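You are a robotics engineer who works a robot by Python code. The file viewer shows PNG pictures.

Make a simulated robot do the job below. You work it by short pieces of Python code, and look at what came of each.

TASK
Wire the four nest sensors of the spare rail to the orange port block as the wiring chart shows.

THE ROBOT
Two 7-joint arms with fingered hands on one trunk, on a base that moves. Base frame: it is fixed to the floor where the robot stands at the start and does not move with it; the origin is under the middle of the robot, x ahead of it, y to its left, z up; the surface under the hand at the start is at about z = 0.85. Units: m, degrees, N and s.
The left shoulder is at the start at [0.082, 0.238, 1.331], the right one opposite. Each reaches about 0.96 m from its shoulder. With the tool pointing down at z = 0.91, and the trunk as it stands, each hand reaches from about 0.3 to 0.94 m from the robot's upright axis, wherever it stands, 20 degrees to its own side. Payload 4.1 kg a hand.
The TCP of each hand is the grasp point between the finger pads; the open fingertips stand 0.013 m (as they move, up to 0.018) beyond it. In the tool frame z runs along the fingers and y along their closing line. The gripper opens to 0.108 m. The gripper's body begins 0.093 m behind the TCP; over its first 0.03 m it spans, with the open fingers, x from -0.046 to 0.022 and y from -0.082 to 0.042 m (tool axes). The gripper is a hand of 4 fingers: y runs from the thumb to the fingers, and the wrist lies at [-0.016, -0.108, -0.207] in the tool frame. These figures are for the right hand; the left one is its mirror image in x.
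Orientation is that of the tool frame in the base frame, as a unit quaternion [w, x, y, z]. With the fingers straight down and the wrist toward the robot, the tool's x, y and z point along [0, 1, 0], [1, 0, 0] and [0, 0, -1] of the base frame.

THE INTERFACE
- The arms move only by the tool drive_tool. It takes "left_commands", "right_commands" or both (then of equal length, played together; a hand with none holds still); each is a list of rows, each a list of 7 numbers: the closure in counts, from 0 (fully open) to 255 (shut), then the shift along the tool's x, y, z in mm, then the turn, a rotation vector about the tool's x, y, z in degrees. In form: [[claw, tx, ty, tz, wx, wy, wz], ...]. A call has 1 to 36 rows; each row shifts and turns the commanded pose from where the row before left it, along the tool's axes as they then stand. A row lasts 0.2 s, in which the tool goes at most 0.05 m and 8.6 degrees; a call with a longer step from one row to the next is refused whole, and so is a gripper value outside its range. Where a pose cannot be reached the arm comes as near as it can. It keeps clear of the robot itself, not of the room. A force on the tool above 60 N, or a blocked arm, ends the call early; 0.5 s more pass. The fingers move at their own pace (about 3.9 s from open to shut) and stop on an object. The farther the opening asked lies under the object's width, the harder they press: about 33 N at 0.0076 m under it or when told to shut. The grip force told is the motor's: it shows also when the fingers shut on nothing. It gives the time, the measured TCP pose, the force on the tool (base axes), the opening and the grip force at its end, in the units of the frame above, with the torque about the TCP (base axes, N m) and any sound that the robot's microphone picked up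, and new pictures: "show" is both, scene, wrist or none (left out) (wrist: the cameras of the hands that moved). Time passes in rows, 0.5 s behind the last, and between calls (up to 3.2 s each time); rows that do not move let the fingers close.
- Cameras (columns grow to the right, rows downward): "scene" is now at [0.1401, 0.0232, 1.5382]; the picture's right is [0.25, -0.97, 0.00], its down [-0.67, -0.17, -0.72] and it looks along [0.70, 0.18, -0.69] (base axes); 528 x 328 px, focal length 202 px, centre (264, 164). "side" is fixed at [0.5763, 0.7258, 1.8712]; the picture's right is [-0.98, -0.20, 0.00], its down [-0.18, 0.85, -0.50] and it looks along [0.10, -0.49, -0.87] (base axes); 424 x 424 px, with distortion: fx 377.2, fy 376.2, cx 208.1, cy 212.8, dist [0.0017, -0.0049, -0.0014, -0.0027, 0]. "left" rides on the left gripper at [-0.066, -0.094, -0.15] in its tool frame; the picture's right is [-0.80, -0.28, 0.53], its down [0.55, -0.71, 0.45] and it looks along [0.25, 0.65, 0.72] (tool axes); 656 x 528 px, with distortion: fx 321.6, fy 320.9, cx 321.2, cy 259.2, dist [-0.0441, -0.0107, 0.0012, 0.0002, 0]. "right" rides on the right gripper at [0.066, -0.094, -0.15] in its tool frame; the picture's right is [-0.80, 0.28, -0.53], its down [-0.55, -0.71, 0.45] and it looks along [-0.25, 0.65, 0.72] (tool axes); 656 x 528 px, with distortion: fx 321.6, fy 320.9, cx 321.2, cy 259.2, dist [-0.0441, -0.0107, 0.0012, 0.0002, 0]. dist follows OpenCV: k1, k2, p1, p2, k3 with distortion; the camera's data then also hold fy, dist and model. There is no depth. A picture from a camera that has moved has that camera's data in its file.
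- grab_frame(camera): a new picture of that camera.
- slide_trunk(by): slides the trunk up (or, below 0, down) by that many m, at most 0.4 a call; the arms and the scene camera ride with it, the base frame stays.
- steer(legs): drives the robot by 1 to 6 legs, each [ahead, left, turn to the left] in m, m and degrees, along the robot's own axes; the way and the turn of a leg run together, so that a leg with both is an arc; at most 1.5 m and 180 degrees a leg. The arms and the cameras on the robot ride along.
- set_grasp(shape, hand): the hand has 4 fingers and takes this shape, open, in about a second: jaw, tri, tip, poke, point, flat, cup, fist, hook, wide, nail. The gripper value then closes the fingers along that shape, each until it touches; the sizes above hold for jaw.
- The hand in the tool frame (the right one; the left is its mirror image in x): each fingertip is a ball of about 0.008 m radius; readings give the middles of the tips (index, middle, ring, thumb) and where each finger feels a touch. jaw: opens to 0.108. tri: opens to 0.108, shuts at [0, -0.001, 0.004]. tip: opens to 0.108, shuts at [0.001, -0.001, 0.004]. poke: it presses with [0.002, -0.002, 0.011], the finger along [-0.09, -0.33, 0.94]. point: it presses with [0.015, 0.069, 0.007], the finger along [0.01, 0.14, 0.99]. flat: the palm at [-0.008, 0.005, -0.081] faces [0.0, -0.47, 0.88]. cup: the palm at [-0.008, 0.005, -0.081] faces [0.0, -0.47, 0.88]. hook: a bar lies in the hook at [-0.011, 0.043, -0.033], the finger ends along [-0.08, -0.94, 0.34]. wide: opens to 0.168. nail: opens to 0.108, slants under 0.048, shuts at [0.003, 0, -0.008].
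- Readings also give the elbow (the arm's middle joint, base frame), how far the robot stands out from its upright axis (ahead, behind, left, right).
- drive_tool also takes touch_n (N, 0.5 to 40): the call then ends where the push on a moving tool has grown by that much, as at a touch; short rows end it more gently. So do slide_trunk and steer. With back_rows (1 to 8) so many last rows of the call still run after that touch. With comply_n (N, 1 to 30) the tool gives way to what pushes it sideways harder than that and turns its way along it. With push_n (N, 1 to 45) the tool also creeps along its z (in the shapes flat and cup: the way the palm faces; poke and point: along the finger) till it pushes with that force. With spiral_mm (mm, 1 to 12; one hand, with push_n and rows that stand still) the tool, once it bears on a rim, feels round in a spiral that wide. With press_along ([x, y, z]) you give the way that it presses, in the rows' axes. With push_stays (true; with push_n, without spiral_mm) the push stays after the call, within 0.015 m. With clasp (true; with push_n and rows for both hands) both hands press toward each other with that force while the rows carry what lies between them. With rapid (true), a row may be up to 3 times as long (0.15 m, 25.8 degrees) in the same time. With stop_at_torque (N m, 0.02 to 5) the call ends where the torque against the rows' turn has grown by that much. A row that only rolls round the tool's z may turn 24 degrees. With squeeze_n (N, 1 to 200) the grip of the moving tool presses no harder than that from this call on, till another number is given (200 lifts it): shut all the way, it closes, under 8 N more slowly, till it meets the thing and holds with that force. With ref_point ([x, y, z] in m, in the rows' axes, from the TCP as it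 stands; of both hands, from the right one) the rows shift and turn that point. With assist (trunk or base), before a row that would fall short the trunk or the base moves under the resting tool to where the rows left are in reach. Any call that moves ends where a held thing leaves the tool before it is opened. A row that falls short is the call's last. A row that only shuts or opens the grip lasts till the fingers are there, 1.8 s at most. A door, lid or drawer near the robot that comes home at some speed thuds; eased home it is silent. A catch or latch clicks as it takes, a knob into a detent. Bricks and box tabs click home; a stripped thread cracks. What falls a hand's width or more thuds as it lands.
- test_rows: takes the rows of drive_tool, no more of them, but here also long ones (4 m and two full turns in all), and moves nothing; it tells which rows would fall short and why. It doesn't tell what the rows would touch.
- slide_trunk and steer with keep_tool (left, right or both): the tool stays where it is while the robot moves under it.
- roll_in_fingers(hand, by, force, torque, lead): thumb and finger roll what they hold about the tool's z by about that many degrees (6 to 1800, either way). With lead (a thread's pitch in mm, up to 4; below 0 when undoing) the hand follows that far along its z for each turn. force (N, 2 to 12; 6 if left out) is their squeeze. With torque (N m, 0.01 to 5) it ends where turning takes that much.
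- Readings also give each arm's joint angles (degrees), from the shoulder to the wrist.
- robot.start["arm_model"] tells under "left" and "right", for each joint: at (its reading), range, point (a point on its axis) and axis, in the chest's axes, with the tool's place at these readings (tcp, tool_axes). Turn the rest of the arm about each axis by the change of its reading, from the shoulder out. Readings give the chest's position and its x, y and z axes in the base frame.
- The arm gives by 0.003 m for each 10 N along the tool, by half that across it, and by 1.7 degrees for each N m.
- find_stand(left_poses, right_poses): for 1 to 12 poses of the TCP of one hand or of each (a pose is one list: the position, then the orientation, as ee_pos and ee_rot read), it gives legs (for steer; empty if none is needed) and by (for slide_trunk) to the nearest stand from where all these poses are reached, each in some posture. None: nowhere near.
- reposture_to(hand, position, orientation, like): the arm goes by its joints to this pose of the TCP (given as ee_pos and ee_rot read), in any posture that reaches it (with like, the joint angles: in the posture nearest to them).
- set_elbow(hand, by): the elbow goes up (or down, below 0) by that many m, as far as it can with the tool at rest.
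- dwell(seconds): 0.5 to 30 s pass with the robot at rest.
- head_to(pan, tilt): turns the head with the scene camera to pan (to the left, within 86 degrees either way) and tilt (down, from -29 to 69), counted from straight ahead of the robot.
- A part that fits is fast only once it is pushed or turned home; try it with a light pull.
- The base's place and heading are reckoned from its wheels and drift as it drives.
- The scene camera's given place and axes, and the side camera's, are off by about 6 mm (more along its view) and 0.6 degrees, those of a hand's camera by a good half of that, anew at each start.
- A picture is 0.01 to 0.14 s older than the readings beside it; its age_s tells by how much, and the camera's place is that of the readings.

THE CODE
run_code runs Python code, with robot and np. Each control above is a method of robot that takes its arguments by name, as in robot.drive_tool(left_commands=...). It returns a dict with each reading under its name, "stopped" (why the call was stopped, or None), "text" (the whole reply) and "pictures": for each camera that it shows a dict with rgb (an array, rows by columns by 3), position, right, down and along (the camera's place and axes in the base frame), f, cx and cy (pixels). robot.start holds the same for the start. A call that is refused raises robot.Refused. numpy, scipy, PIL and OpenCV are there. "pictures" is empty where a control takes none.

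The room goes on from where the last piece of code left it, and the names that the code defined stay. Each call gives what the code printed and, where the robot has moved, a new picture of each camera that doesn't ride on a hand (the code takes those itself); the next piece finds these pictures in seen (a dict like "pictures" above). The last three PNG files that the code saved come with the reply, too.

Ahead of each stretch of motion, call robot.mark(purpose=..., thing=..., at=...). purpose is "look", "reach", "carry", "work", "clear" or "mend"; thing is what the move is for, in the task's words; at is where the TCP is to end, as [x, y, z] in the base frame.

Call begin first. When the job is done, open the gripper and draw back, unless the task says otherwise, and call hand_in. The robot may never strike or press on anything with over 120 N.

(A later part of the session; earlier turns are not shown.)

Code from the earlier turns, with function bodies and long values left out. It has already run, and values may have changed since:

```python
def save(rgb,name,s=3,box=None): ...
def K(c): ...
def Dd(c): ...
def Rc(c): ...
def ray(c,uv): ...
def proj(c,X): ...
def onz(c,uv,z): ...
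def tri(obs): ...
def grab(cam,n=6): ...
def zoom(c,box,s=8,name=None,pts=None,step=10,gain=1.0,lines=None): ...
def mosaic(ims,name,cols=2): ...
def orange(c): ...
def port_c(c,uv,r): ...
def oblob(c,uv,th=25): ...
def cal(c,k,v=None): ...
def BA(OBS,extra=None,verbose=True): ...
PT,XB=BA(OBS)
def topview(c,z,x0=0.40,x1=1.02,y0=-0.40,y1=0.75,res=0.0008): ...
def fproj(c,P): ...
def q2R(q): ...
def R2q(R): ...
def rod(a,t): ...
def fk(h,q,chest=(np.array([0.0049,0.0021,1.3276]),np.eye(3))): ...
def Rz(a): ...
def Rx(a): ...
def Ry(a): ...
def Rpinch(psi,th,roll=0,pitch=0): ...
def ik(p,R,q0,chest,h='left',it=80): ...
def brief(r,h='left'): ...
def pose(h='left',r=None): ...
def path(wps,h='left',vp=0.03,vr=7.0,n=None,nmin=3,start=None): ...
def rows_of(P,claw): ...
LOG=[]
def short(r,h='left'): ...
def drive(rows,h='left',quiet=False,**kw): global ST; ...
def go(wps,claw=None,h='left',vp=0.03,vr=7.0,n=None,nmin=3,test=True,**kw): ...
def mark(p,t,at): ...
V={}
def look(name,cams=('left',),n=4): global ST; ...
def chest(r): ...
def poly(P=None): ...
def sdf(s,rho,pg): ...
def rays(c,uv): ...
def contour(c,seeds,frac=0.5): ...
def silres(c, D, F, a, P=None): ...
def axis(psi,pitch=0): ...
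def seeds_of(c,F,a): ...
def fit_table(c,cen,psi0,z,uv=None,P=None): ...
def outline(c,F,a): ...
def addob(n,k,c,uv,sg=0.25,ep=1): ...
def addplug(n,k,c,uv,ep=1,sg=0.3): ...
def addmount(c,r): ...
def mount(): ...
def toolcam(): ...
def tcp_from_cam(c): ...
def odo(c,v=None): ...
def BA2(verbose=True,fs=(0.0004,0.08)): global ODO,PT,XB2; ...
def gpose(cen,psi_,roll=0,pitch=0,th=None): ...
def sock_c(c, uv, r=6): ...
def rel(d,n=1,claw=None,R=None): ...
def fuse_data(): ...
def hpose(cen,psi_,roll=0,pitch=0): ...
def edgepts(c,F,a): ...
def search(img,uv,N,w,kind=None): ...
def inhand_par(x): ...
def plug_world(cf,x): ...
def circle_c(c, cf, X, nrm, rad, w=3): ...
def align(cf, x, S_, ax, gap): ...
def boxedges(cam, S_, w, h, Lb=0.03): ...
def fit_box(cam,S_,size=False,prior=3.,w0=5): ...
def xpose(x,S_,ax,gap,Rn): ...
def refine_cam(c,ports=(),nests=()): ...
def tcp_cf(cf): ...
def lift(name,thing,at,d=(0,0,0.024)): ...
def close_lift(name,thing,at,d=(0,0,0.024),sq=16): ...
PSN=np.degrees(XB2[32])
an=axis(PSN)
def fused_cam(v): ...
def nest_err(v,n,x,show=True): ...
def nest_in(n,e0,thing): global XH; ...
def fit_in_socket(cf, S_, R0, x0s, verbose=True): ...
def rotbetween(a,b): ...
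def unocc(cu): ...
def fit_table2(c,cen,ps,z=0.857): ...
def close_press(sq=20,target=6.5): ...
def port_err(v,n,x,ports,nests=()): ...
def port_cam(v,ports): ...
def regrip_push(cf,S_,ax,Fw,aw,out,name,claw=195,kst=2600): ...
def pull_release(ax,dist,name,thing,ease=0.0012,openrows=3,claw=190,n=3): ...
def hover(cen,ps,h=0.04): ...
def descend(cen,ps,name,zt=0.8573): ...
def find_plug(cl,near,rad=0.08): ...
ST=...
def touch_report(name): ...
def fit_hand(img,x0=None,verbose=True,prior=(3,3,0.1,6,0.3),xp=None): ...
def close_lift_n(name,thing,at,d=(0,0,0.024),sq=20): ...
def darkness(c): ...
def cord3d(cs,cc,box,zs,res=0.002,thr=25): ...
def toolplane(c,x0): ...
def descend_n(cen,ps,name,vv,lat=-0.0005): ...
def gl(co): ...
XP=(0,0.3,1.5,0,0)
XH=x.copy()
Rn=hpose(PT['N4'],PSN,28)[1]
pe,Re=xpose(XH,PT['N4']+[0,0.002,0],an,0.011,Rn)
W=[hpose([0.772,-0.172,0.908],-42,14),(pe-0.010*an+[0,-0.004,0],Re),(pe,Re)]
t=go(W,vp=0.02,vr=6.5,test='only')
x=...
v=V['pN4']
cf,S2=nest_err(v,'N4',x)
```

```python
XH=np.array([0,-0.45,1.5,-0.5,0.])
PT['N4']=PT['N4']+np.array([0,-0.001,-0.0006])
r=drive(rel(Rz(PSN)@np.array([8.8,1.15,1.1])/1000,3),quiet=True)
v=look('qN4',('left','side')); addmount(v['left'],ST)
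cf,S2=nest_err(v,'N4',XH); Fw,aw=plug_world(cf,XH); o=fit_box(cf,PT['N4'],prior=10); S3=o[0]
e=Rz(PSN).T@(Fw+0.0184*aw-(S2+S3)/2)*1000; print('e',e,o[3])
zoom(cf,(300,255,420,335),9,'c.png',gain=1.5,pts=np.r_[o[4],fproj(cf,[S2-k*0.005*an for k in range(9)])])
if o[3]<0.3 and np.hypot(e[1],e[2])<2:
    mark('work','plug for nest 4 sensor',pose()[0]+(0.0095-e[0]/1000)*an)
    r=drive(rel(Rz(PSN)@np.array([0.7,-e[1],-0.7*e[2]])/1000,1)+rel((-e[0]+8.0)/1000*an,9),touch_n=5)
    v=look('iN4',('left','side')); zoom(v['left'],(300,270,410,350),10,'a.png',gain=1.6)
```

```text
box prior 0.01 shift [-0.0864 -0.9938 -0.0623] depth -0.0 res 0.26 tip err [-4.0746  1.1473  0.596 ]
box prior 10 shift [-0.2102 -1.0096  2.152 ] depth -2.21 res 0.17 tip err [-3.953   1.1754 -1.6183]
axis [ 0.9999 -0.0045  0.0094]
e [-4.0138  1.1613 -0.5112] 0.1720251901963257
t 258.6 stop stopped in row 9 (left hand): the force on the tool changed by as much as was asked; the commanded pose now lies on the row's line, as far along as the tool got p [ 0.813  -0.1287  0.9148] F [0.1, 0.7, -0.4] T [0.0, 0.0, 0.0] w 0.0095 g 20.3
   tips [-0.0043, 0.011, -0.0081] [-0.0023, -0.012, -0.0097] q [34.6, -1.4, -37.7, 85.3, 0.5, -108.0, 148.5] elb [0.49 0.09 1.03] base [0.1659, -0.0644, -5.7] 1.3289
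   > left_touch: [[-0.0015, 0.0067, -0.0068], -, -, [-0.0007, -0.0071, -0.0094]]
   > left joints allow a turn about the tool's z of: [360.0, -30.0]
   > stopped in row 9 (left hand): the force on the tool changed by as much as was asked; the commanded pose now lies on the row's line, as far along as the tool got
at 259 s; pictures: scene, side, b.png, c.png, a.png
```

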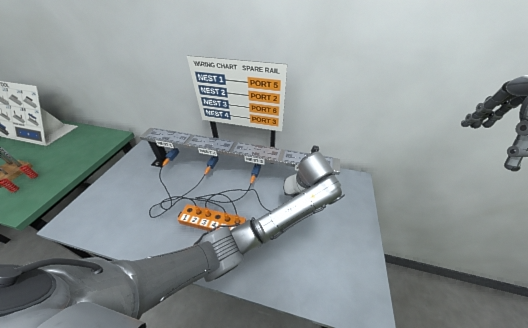

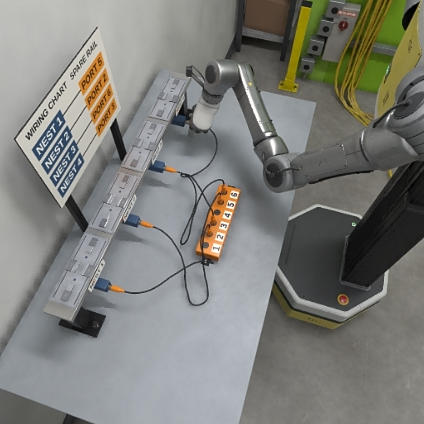

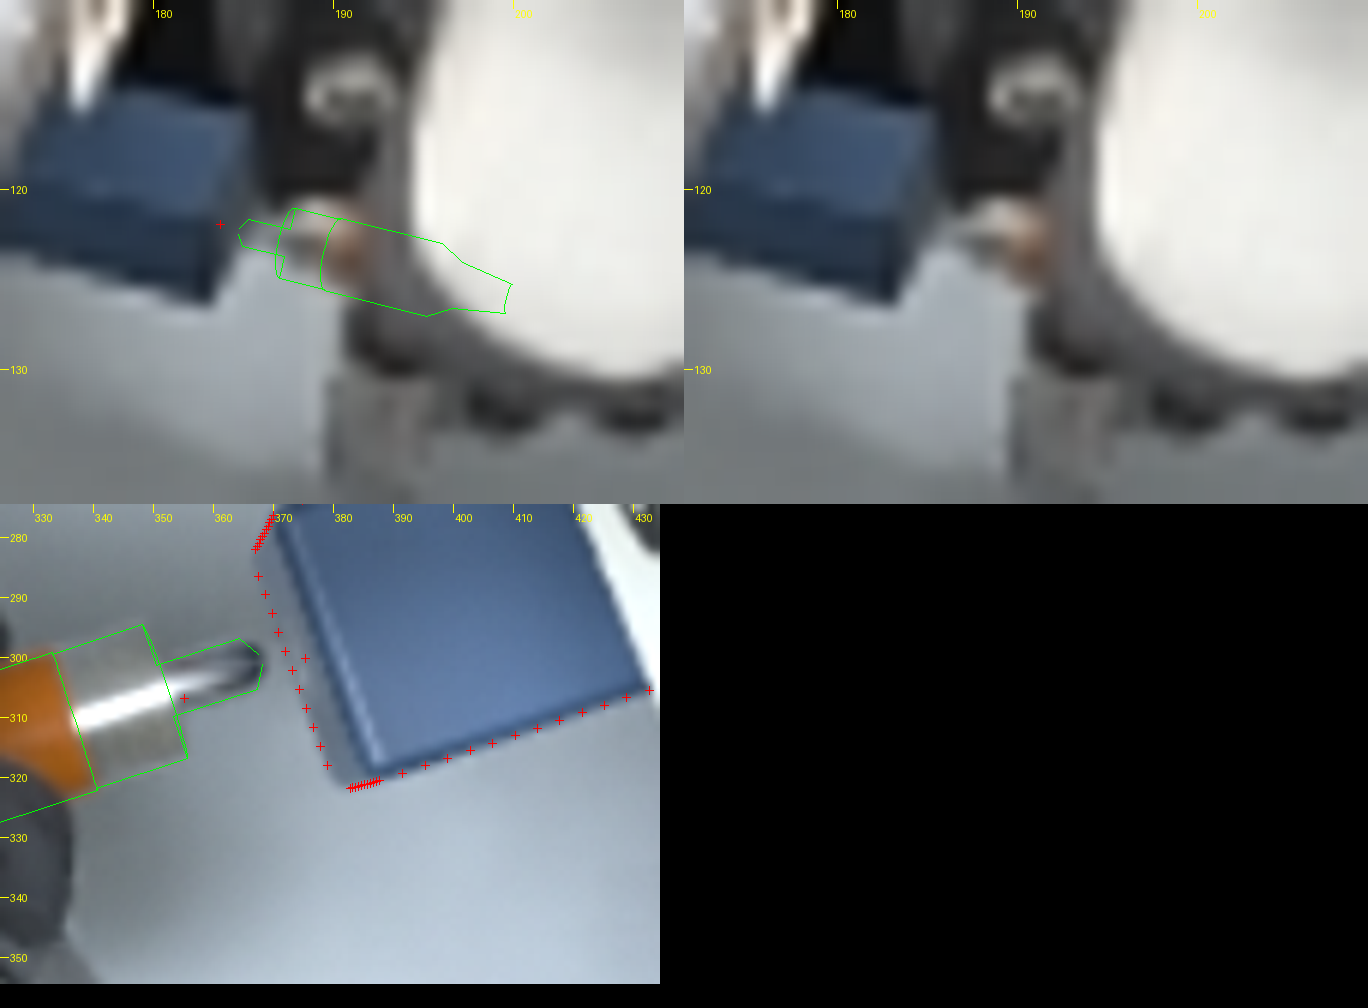

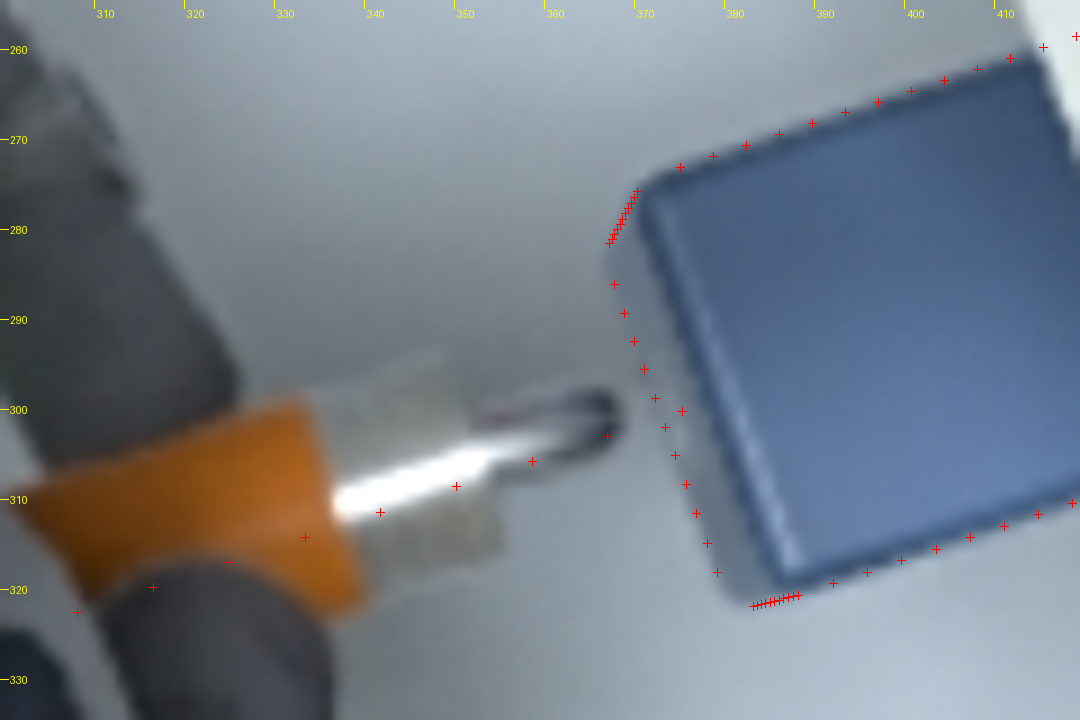

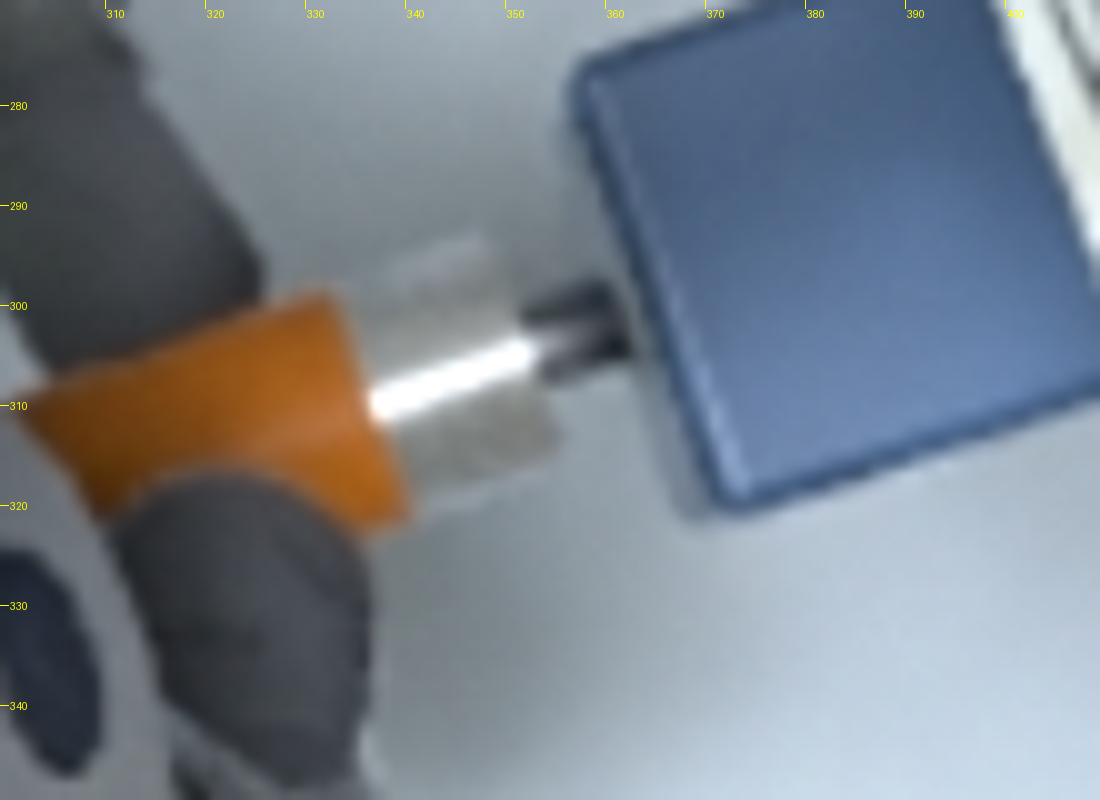

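```python
mark('work','plug for nest 4 sensor',pose()[0]+0.007*an)
r=drive(rel(0.0127*an,9),touch_n=22)
v=look('sN4',('left','side')); zoom(v['left'],(300,270,410,355),9,'a.png',gain=1.6)
```

```text
t 260.9 stop None p [ 0.819  -0.1293  0.9141] F [-15.1, 2.8, 0.2] T [0.0, -0.13, 0.05] w 0.0095 g 19.6
   tips [-0.0043, 0.011, -0.0081] [-0.0023, -0.012, -0.0097] q [35.8, -1.5, -37.1, 83.2, 1.1, -107.0, 148.2] elb [0.49 0.09 1.03] base [0.1658, -0.0644, -5.7] 1.3294
   > left_touch: [[-0.0023, 0.0072, -0.0081], -, -, [-0.0008, -0.0051, -0.0092]]
   > left joints allow a turn about the tool's z of: [360.0, -40.0]
   > heard: snap
at 261 s; pictures: scene, side, a.png
```

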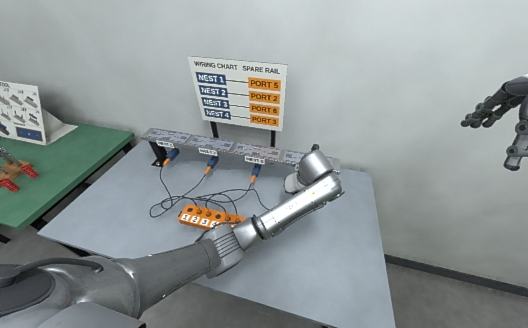

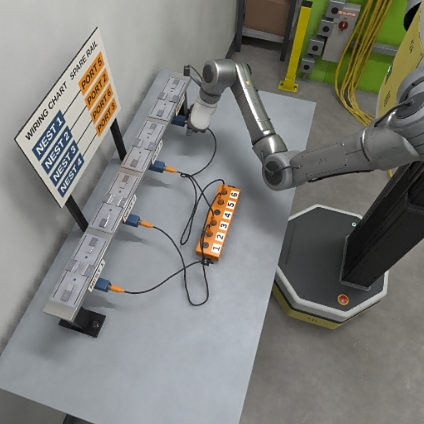

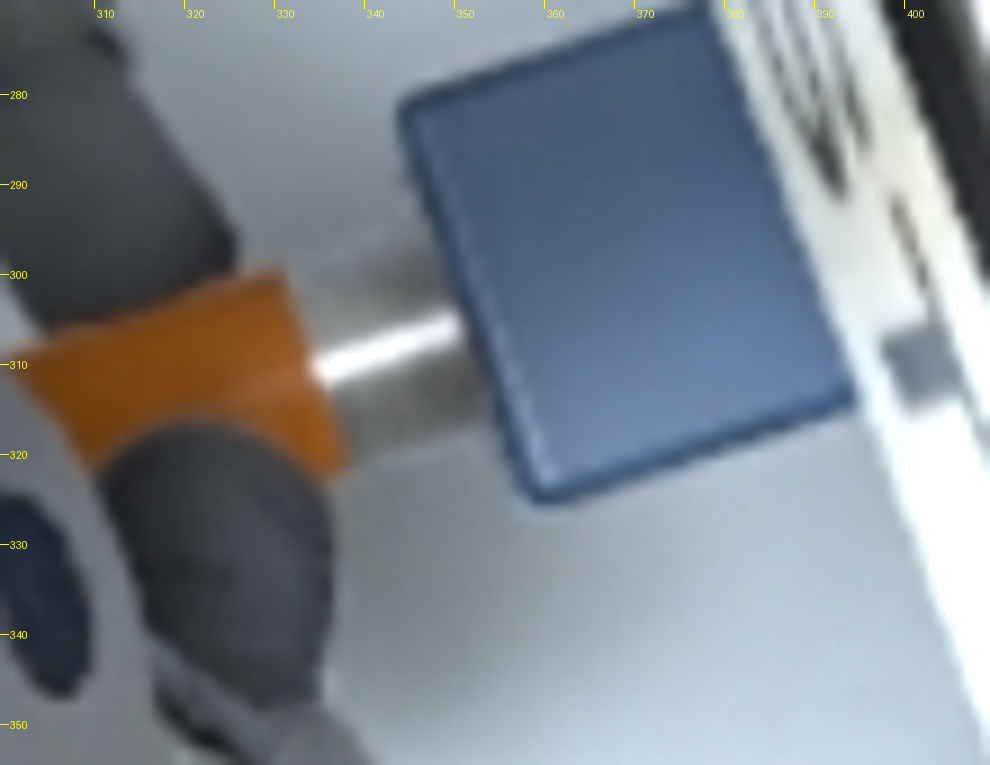

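```python
ok=pull_release(an,(15.3+4)/2650,'uN4','plug in nest 4 sensor',claw=190,openrows=4); print(ok); short(ST)
```

```text
t 262.4 stop None p [ 0.8182 -0.1278  0.9139] F [1.8, 2.0, 0.7] T [-0.03, 0.02, 0.01] w 0.0092 g 19.6
   tips [-0.0043, 0.011, -0.0081] [-0.0023, -0.012, -0.0097] q [35.2, -1.6, -37.1, 84.1, 0.6, -107.4, 148.1] elb [0.49 0.09 1.03] base [0.166, -0.0644, -5.7] 1.3289
   > left_mean force: [0.95, 1.98, 0.18]
   > left_touch: [[-0.0021, 0.0064, -0.0056], -, -, [-0.0009, -0.007, -0.009]]
   > right_mean force: [0.11, -0.32, 0.13]
   > left joints allow a turn about the tool's z of: [360.0, -30.0]
pull 1.5915609538832591 0.7477934495936206
True
t 263.9 stop None p [ 0.8196 -0.1291  0.9137] F [-0.3, 0.6, -0.6] T [-0.03, 0.02, 0.02] w 0.0273 g 0.1
   tips [-0.001, 0.022, -0.0076] [0.0003, -0.0217, -0.0092] q [35.4, -1.6, -37.1, 83.9, 0.6, -107.3, 148.1] elb [0.49 0.09 1.03] base [0.1659, -0.0644, -5.7] 1.3289
   > left_mean force: [-0.1, 0.36, 0.54]
   > right_mean force: [-0.22, -0.16, -0.12]
   > left joints allow a turn about the tool's z of: [360.0, -30.0]
at 264 s; pictures: scene, side, a.png, c.png
```

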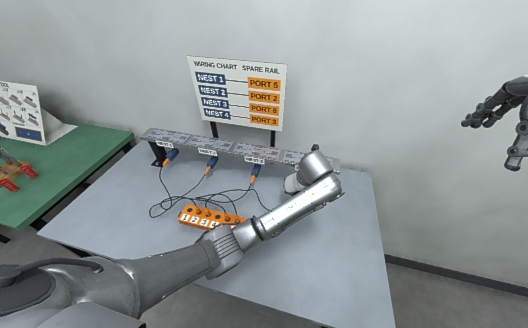

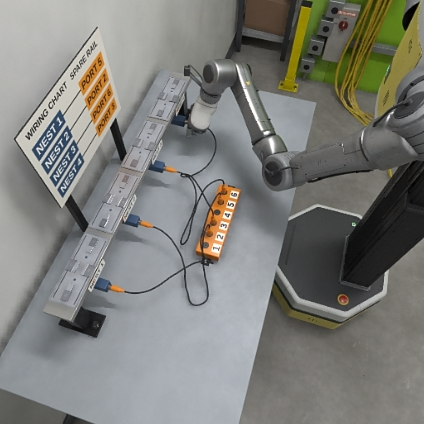

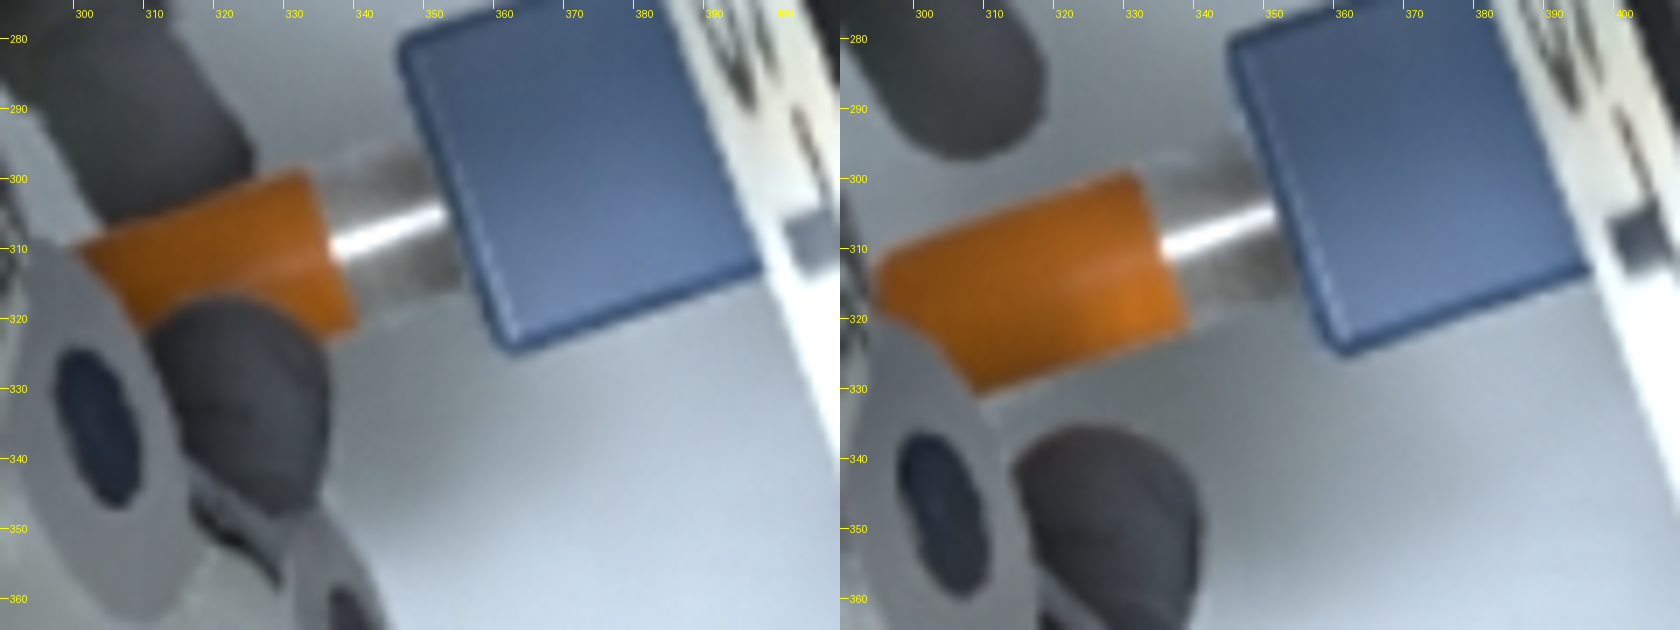

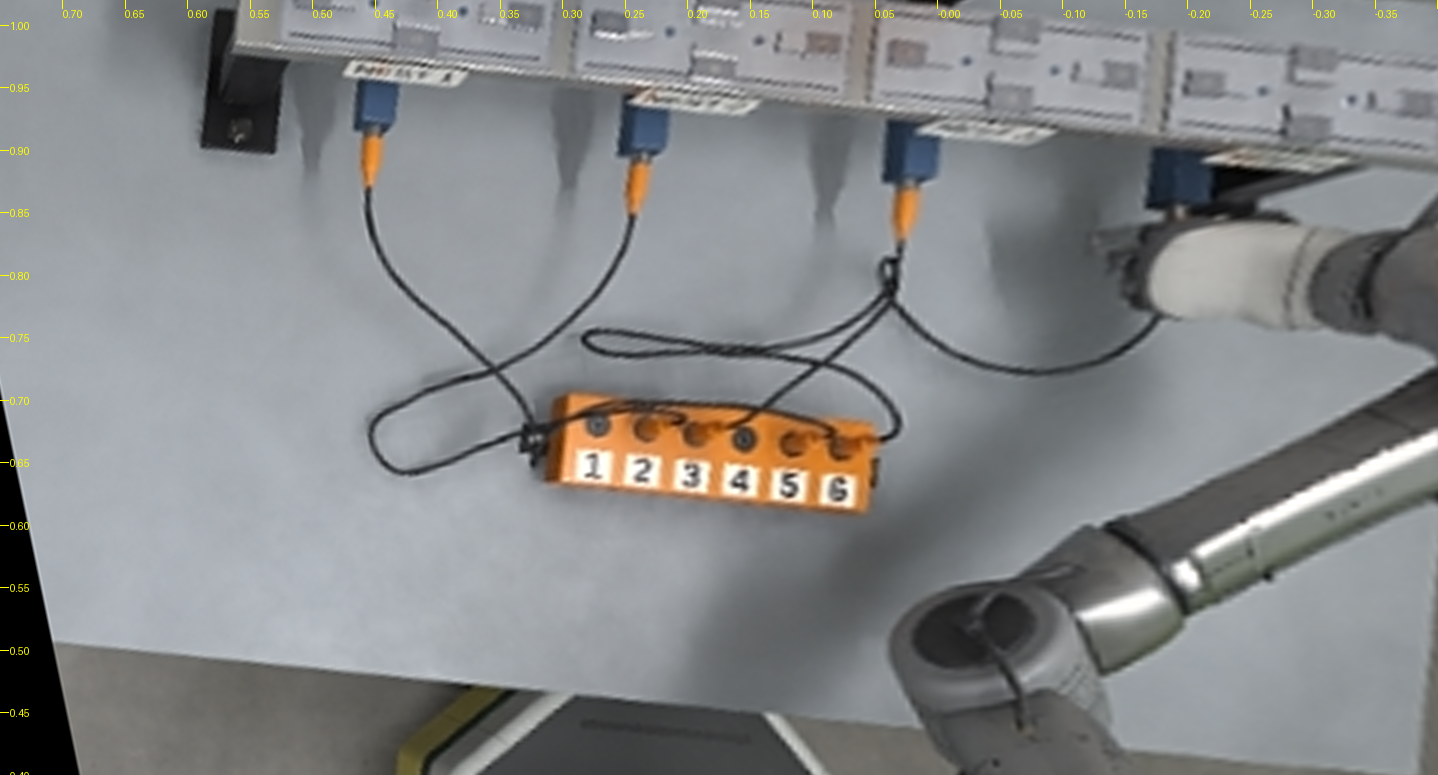

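```python
p0,R0=pose()
W=[(p0+0.04*np.array([-0.42,0.35,0.84]),R0),hpose([0.74,-0.10,1.01],-25,22),hpose([0.62,-0.09,1.09],-60,8)]
t=go(W,[190]*3+[0],test='only',vp=0.025,vr=6)
if 'every row' in t['text']:
    mark('clear','wired rail and port block',W[-1][0])
    r=go(W,[190]*3+[0],test=False,vp=0.025,vr=6)
    v=look('end',('left','side','scene'),n=8)
    topview(cal(odo(v['side']),'side'),0.854,0.55,1.0,-0.32,0.6,0.0006).save('c.png'); save(v['scene']['rgb'],'b.png',5,(130,45,370,255)); save(v['left']['rgb'],'a.png',2)
    print(ST['left_width'],ST['right_width'])
```

```text
test: left hand would fall short: row 13, 14 (row 13: joint 4, 6 at its end (1 is at the shoulder); short by 0.012 m and 3.0 degrees; another posture of the arm reaches the last pose; with assist the robot looks for a place from which the rows are in reach)
left fingertips at the last pose, as now bent (b 14
at 264 s; pictures: scene, side
```

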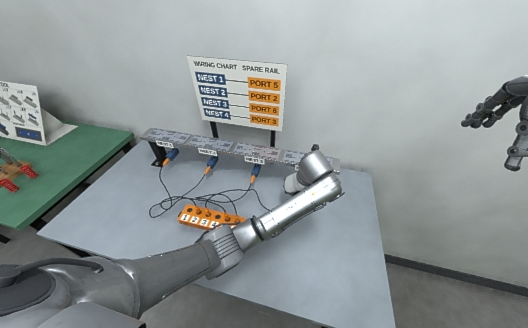

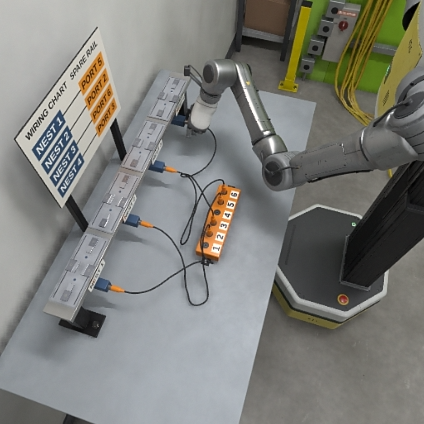

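```python
for end in [hpose([0.65,-0.11,1.08],-55,30),hpose([0.66,-0.13,1.07],-60,30),hpose([0.68,-0.12,1.06],-55,35)]:
    W=[(p0+0.04*np.array([-0.42,0.35,0.84]),R0),hpose([0.745,-0.11,1.01],-25,28),end]
    t=go(W,[190]*3+[0],test='only',vp=0.022,vr=6)
    if 'every row' in t['text']: break
if 'every row' in t['text']:
    mark('clear','wired rail and port block',W[-1][0])
    r=go(W,[190]*3+[0],test=False,vp=0.022,vr=6)
    v=look('end',('left','side','scene'),n=8)
    topview(cal(odo(v['side']),'side'),0.854,0.55,1.0,-0.32,0.6,0.0006).save('c.png'); save(v['scene']['rgb'],'b.png',5,(130,45,370,255)); save(v['left']['rgb'],'a.png',2)
    print(ST['left_width'],ST['right_width'])
```

```text
test: every row is in reach
left fingertips at the last pose, as now bent (base frame): [[0.665, -0.095, 1.072], [0.647, -0.078, 1.118], [0.633, -0.063, 1.121], [0.634, -0.117, 1.094]] 13
t 267.2 stop None p [ 0.6478 -0.1112  1.0781] F [0.4, 0.1, 0.2] T [0.01, 0.01, -0.03] w 0.1045 g 0.1
   tips [-0.0004, 0.0609, 0.003] [0.0065, -0.0611, 0.002] q [54.6, 35.2, -58.5, 137.7, 52.8, -107.6, 151.9] elb [0.6  0.28 1.17] base [0.1659, -0.0644, -5.7] 1.3294
   > left joints allow a turn about the tool's z of: [360.0, -20.0]
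0.1045 0.1081
at 267 s; pictures: scene, side, c.png, b.png, a.png
```

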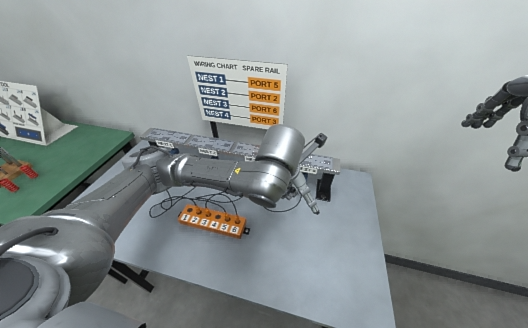

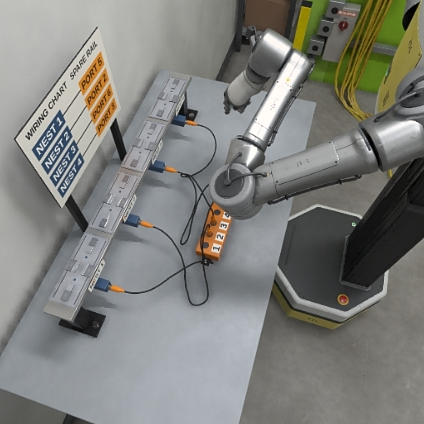

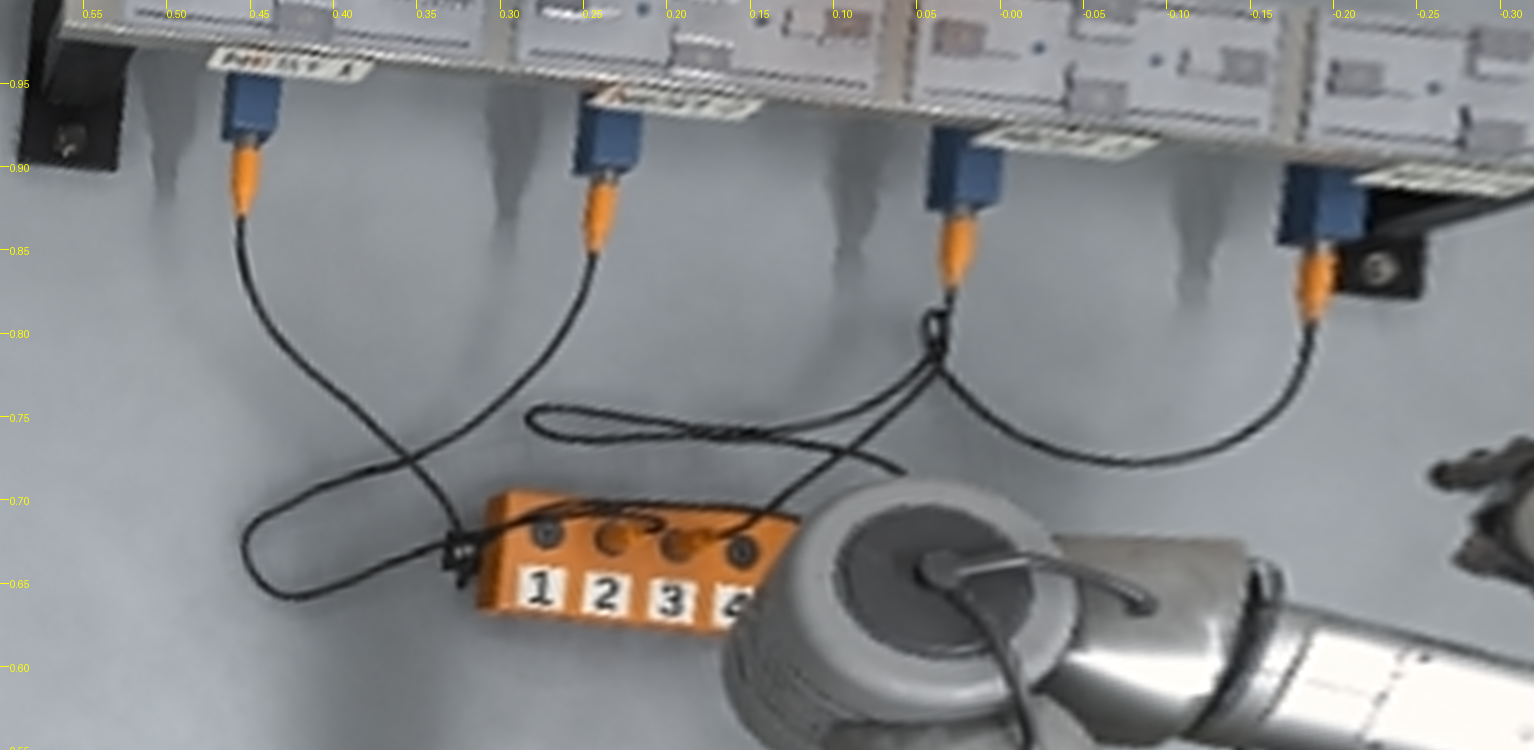

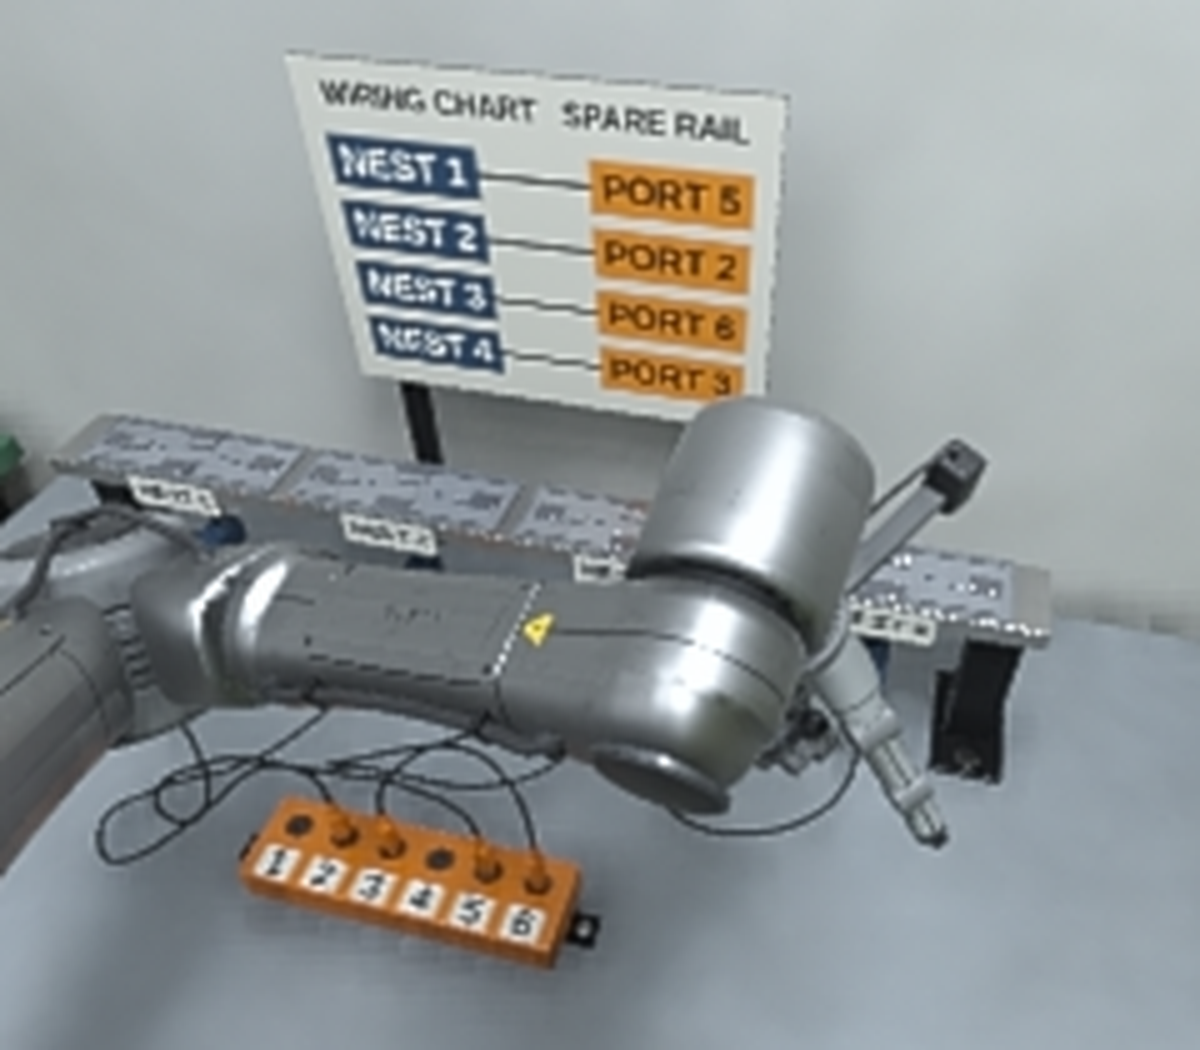

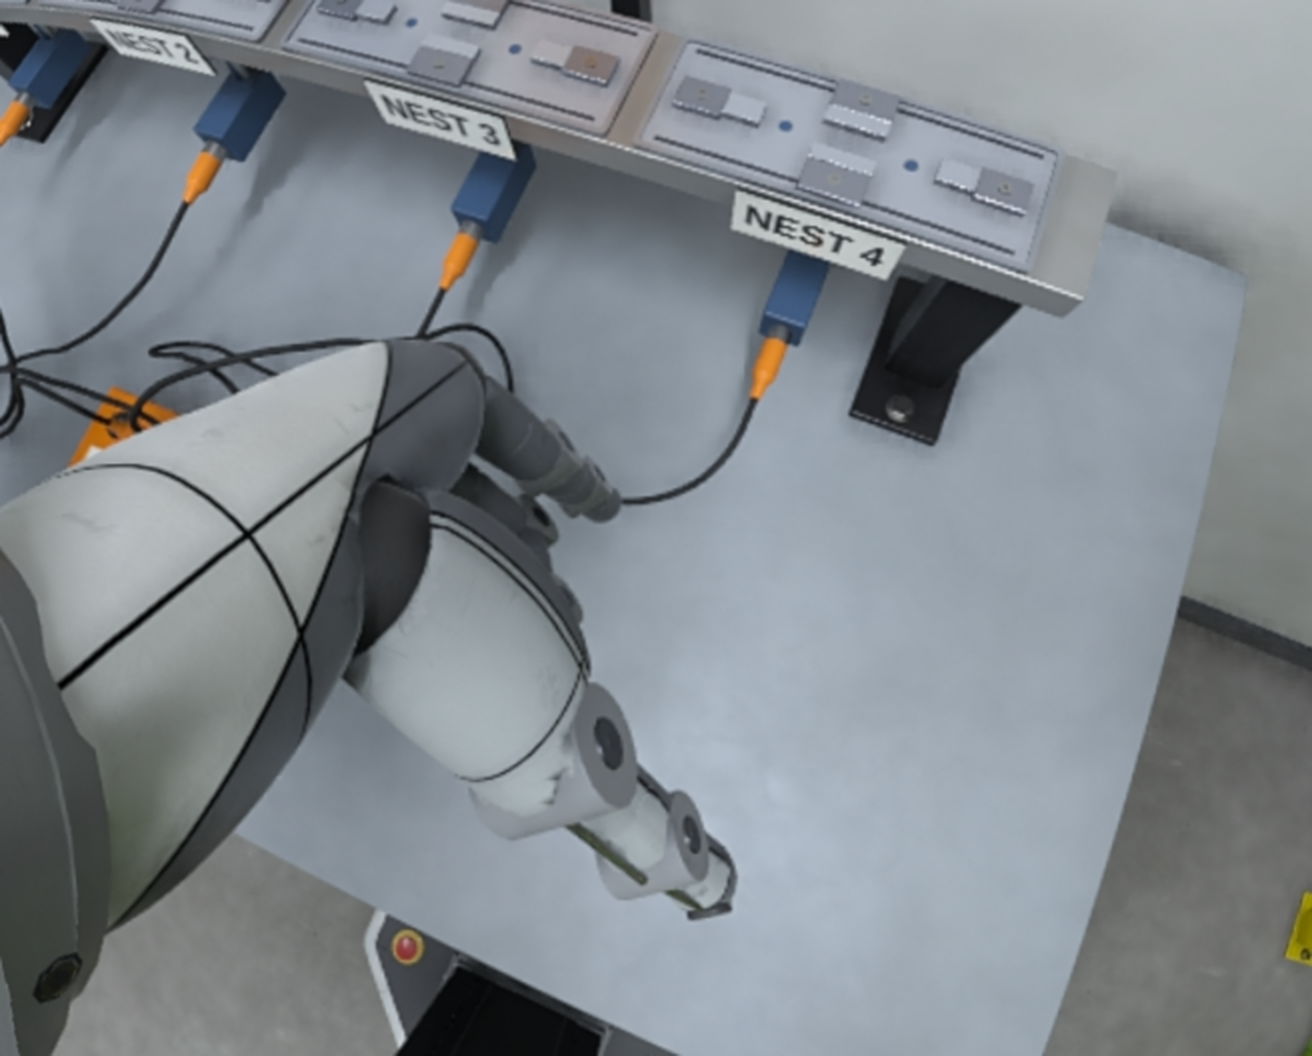

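```python
im=zoom(V['uP3o']['left'],(220,110,420,420),4,gain=1.5,step=50); im.rotate(-90,expand=True).save('a.png')
for r_ in LOG:
    h_=[l for l in r_['text'].split('\n') if 'heard' in l]
    if h_: print(r_['t'],h_)
```

```text
36.0 ['heard: snap']
67.4 ['heard: snap']
98.3 ['heard: snap']
130.4 ['heard: snap']
187.0 ['heard: snap']
211.2 ['heard: snap']
237.0 ['heard: snap']
260.9 ['heard: snap']
at 267 s; pictures: a.png
```

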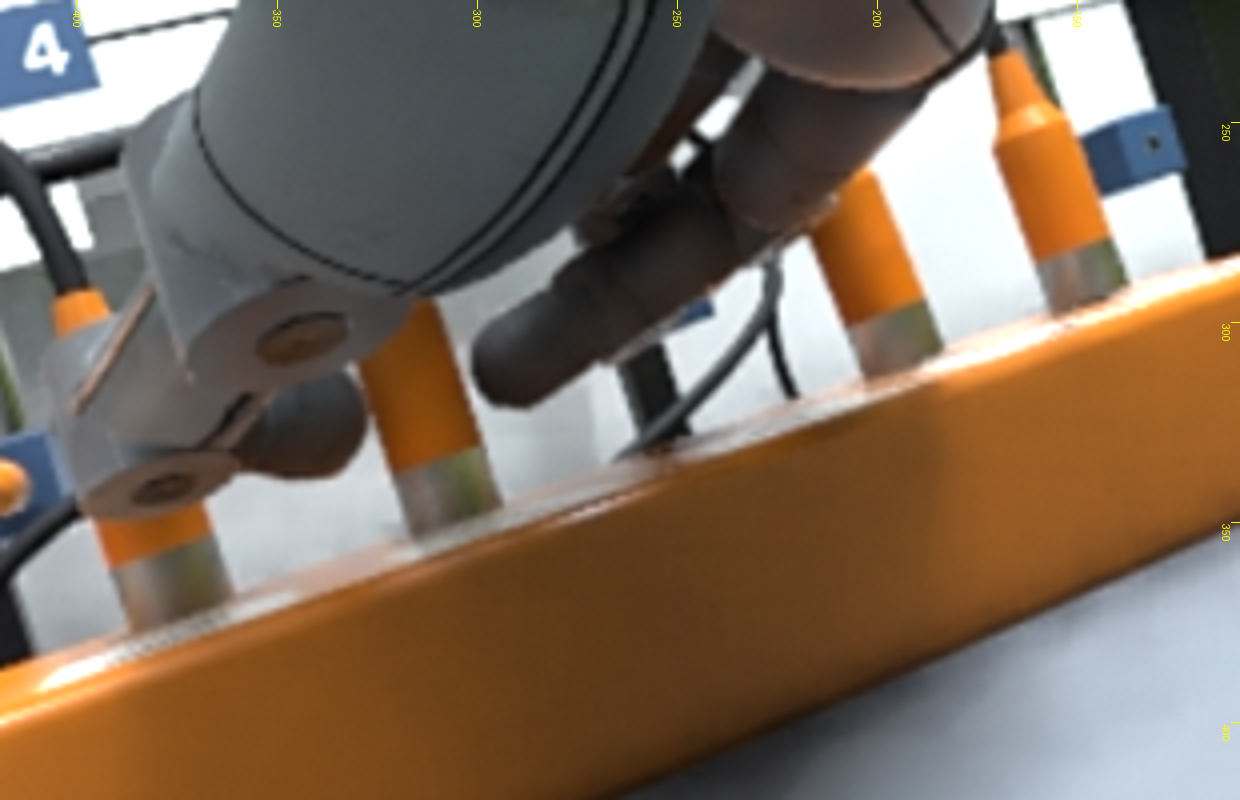

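Request:
hand_in()

```text
Handed in.
```

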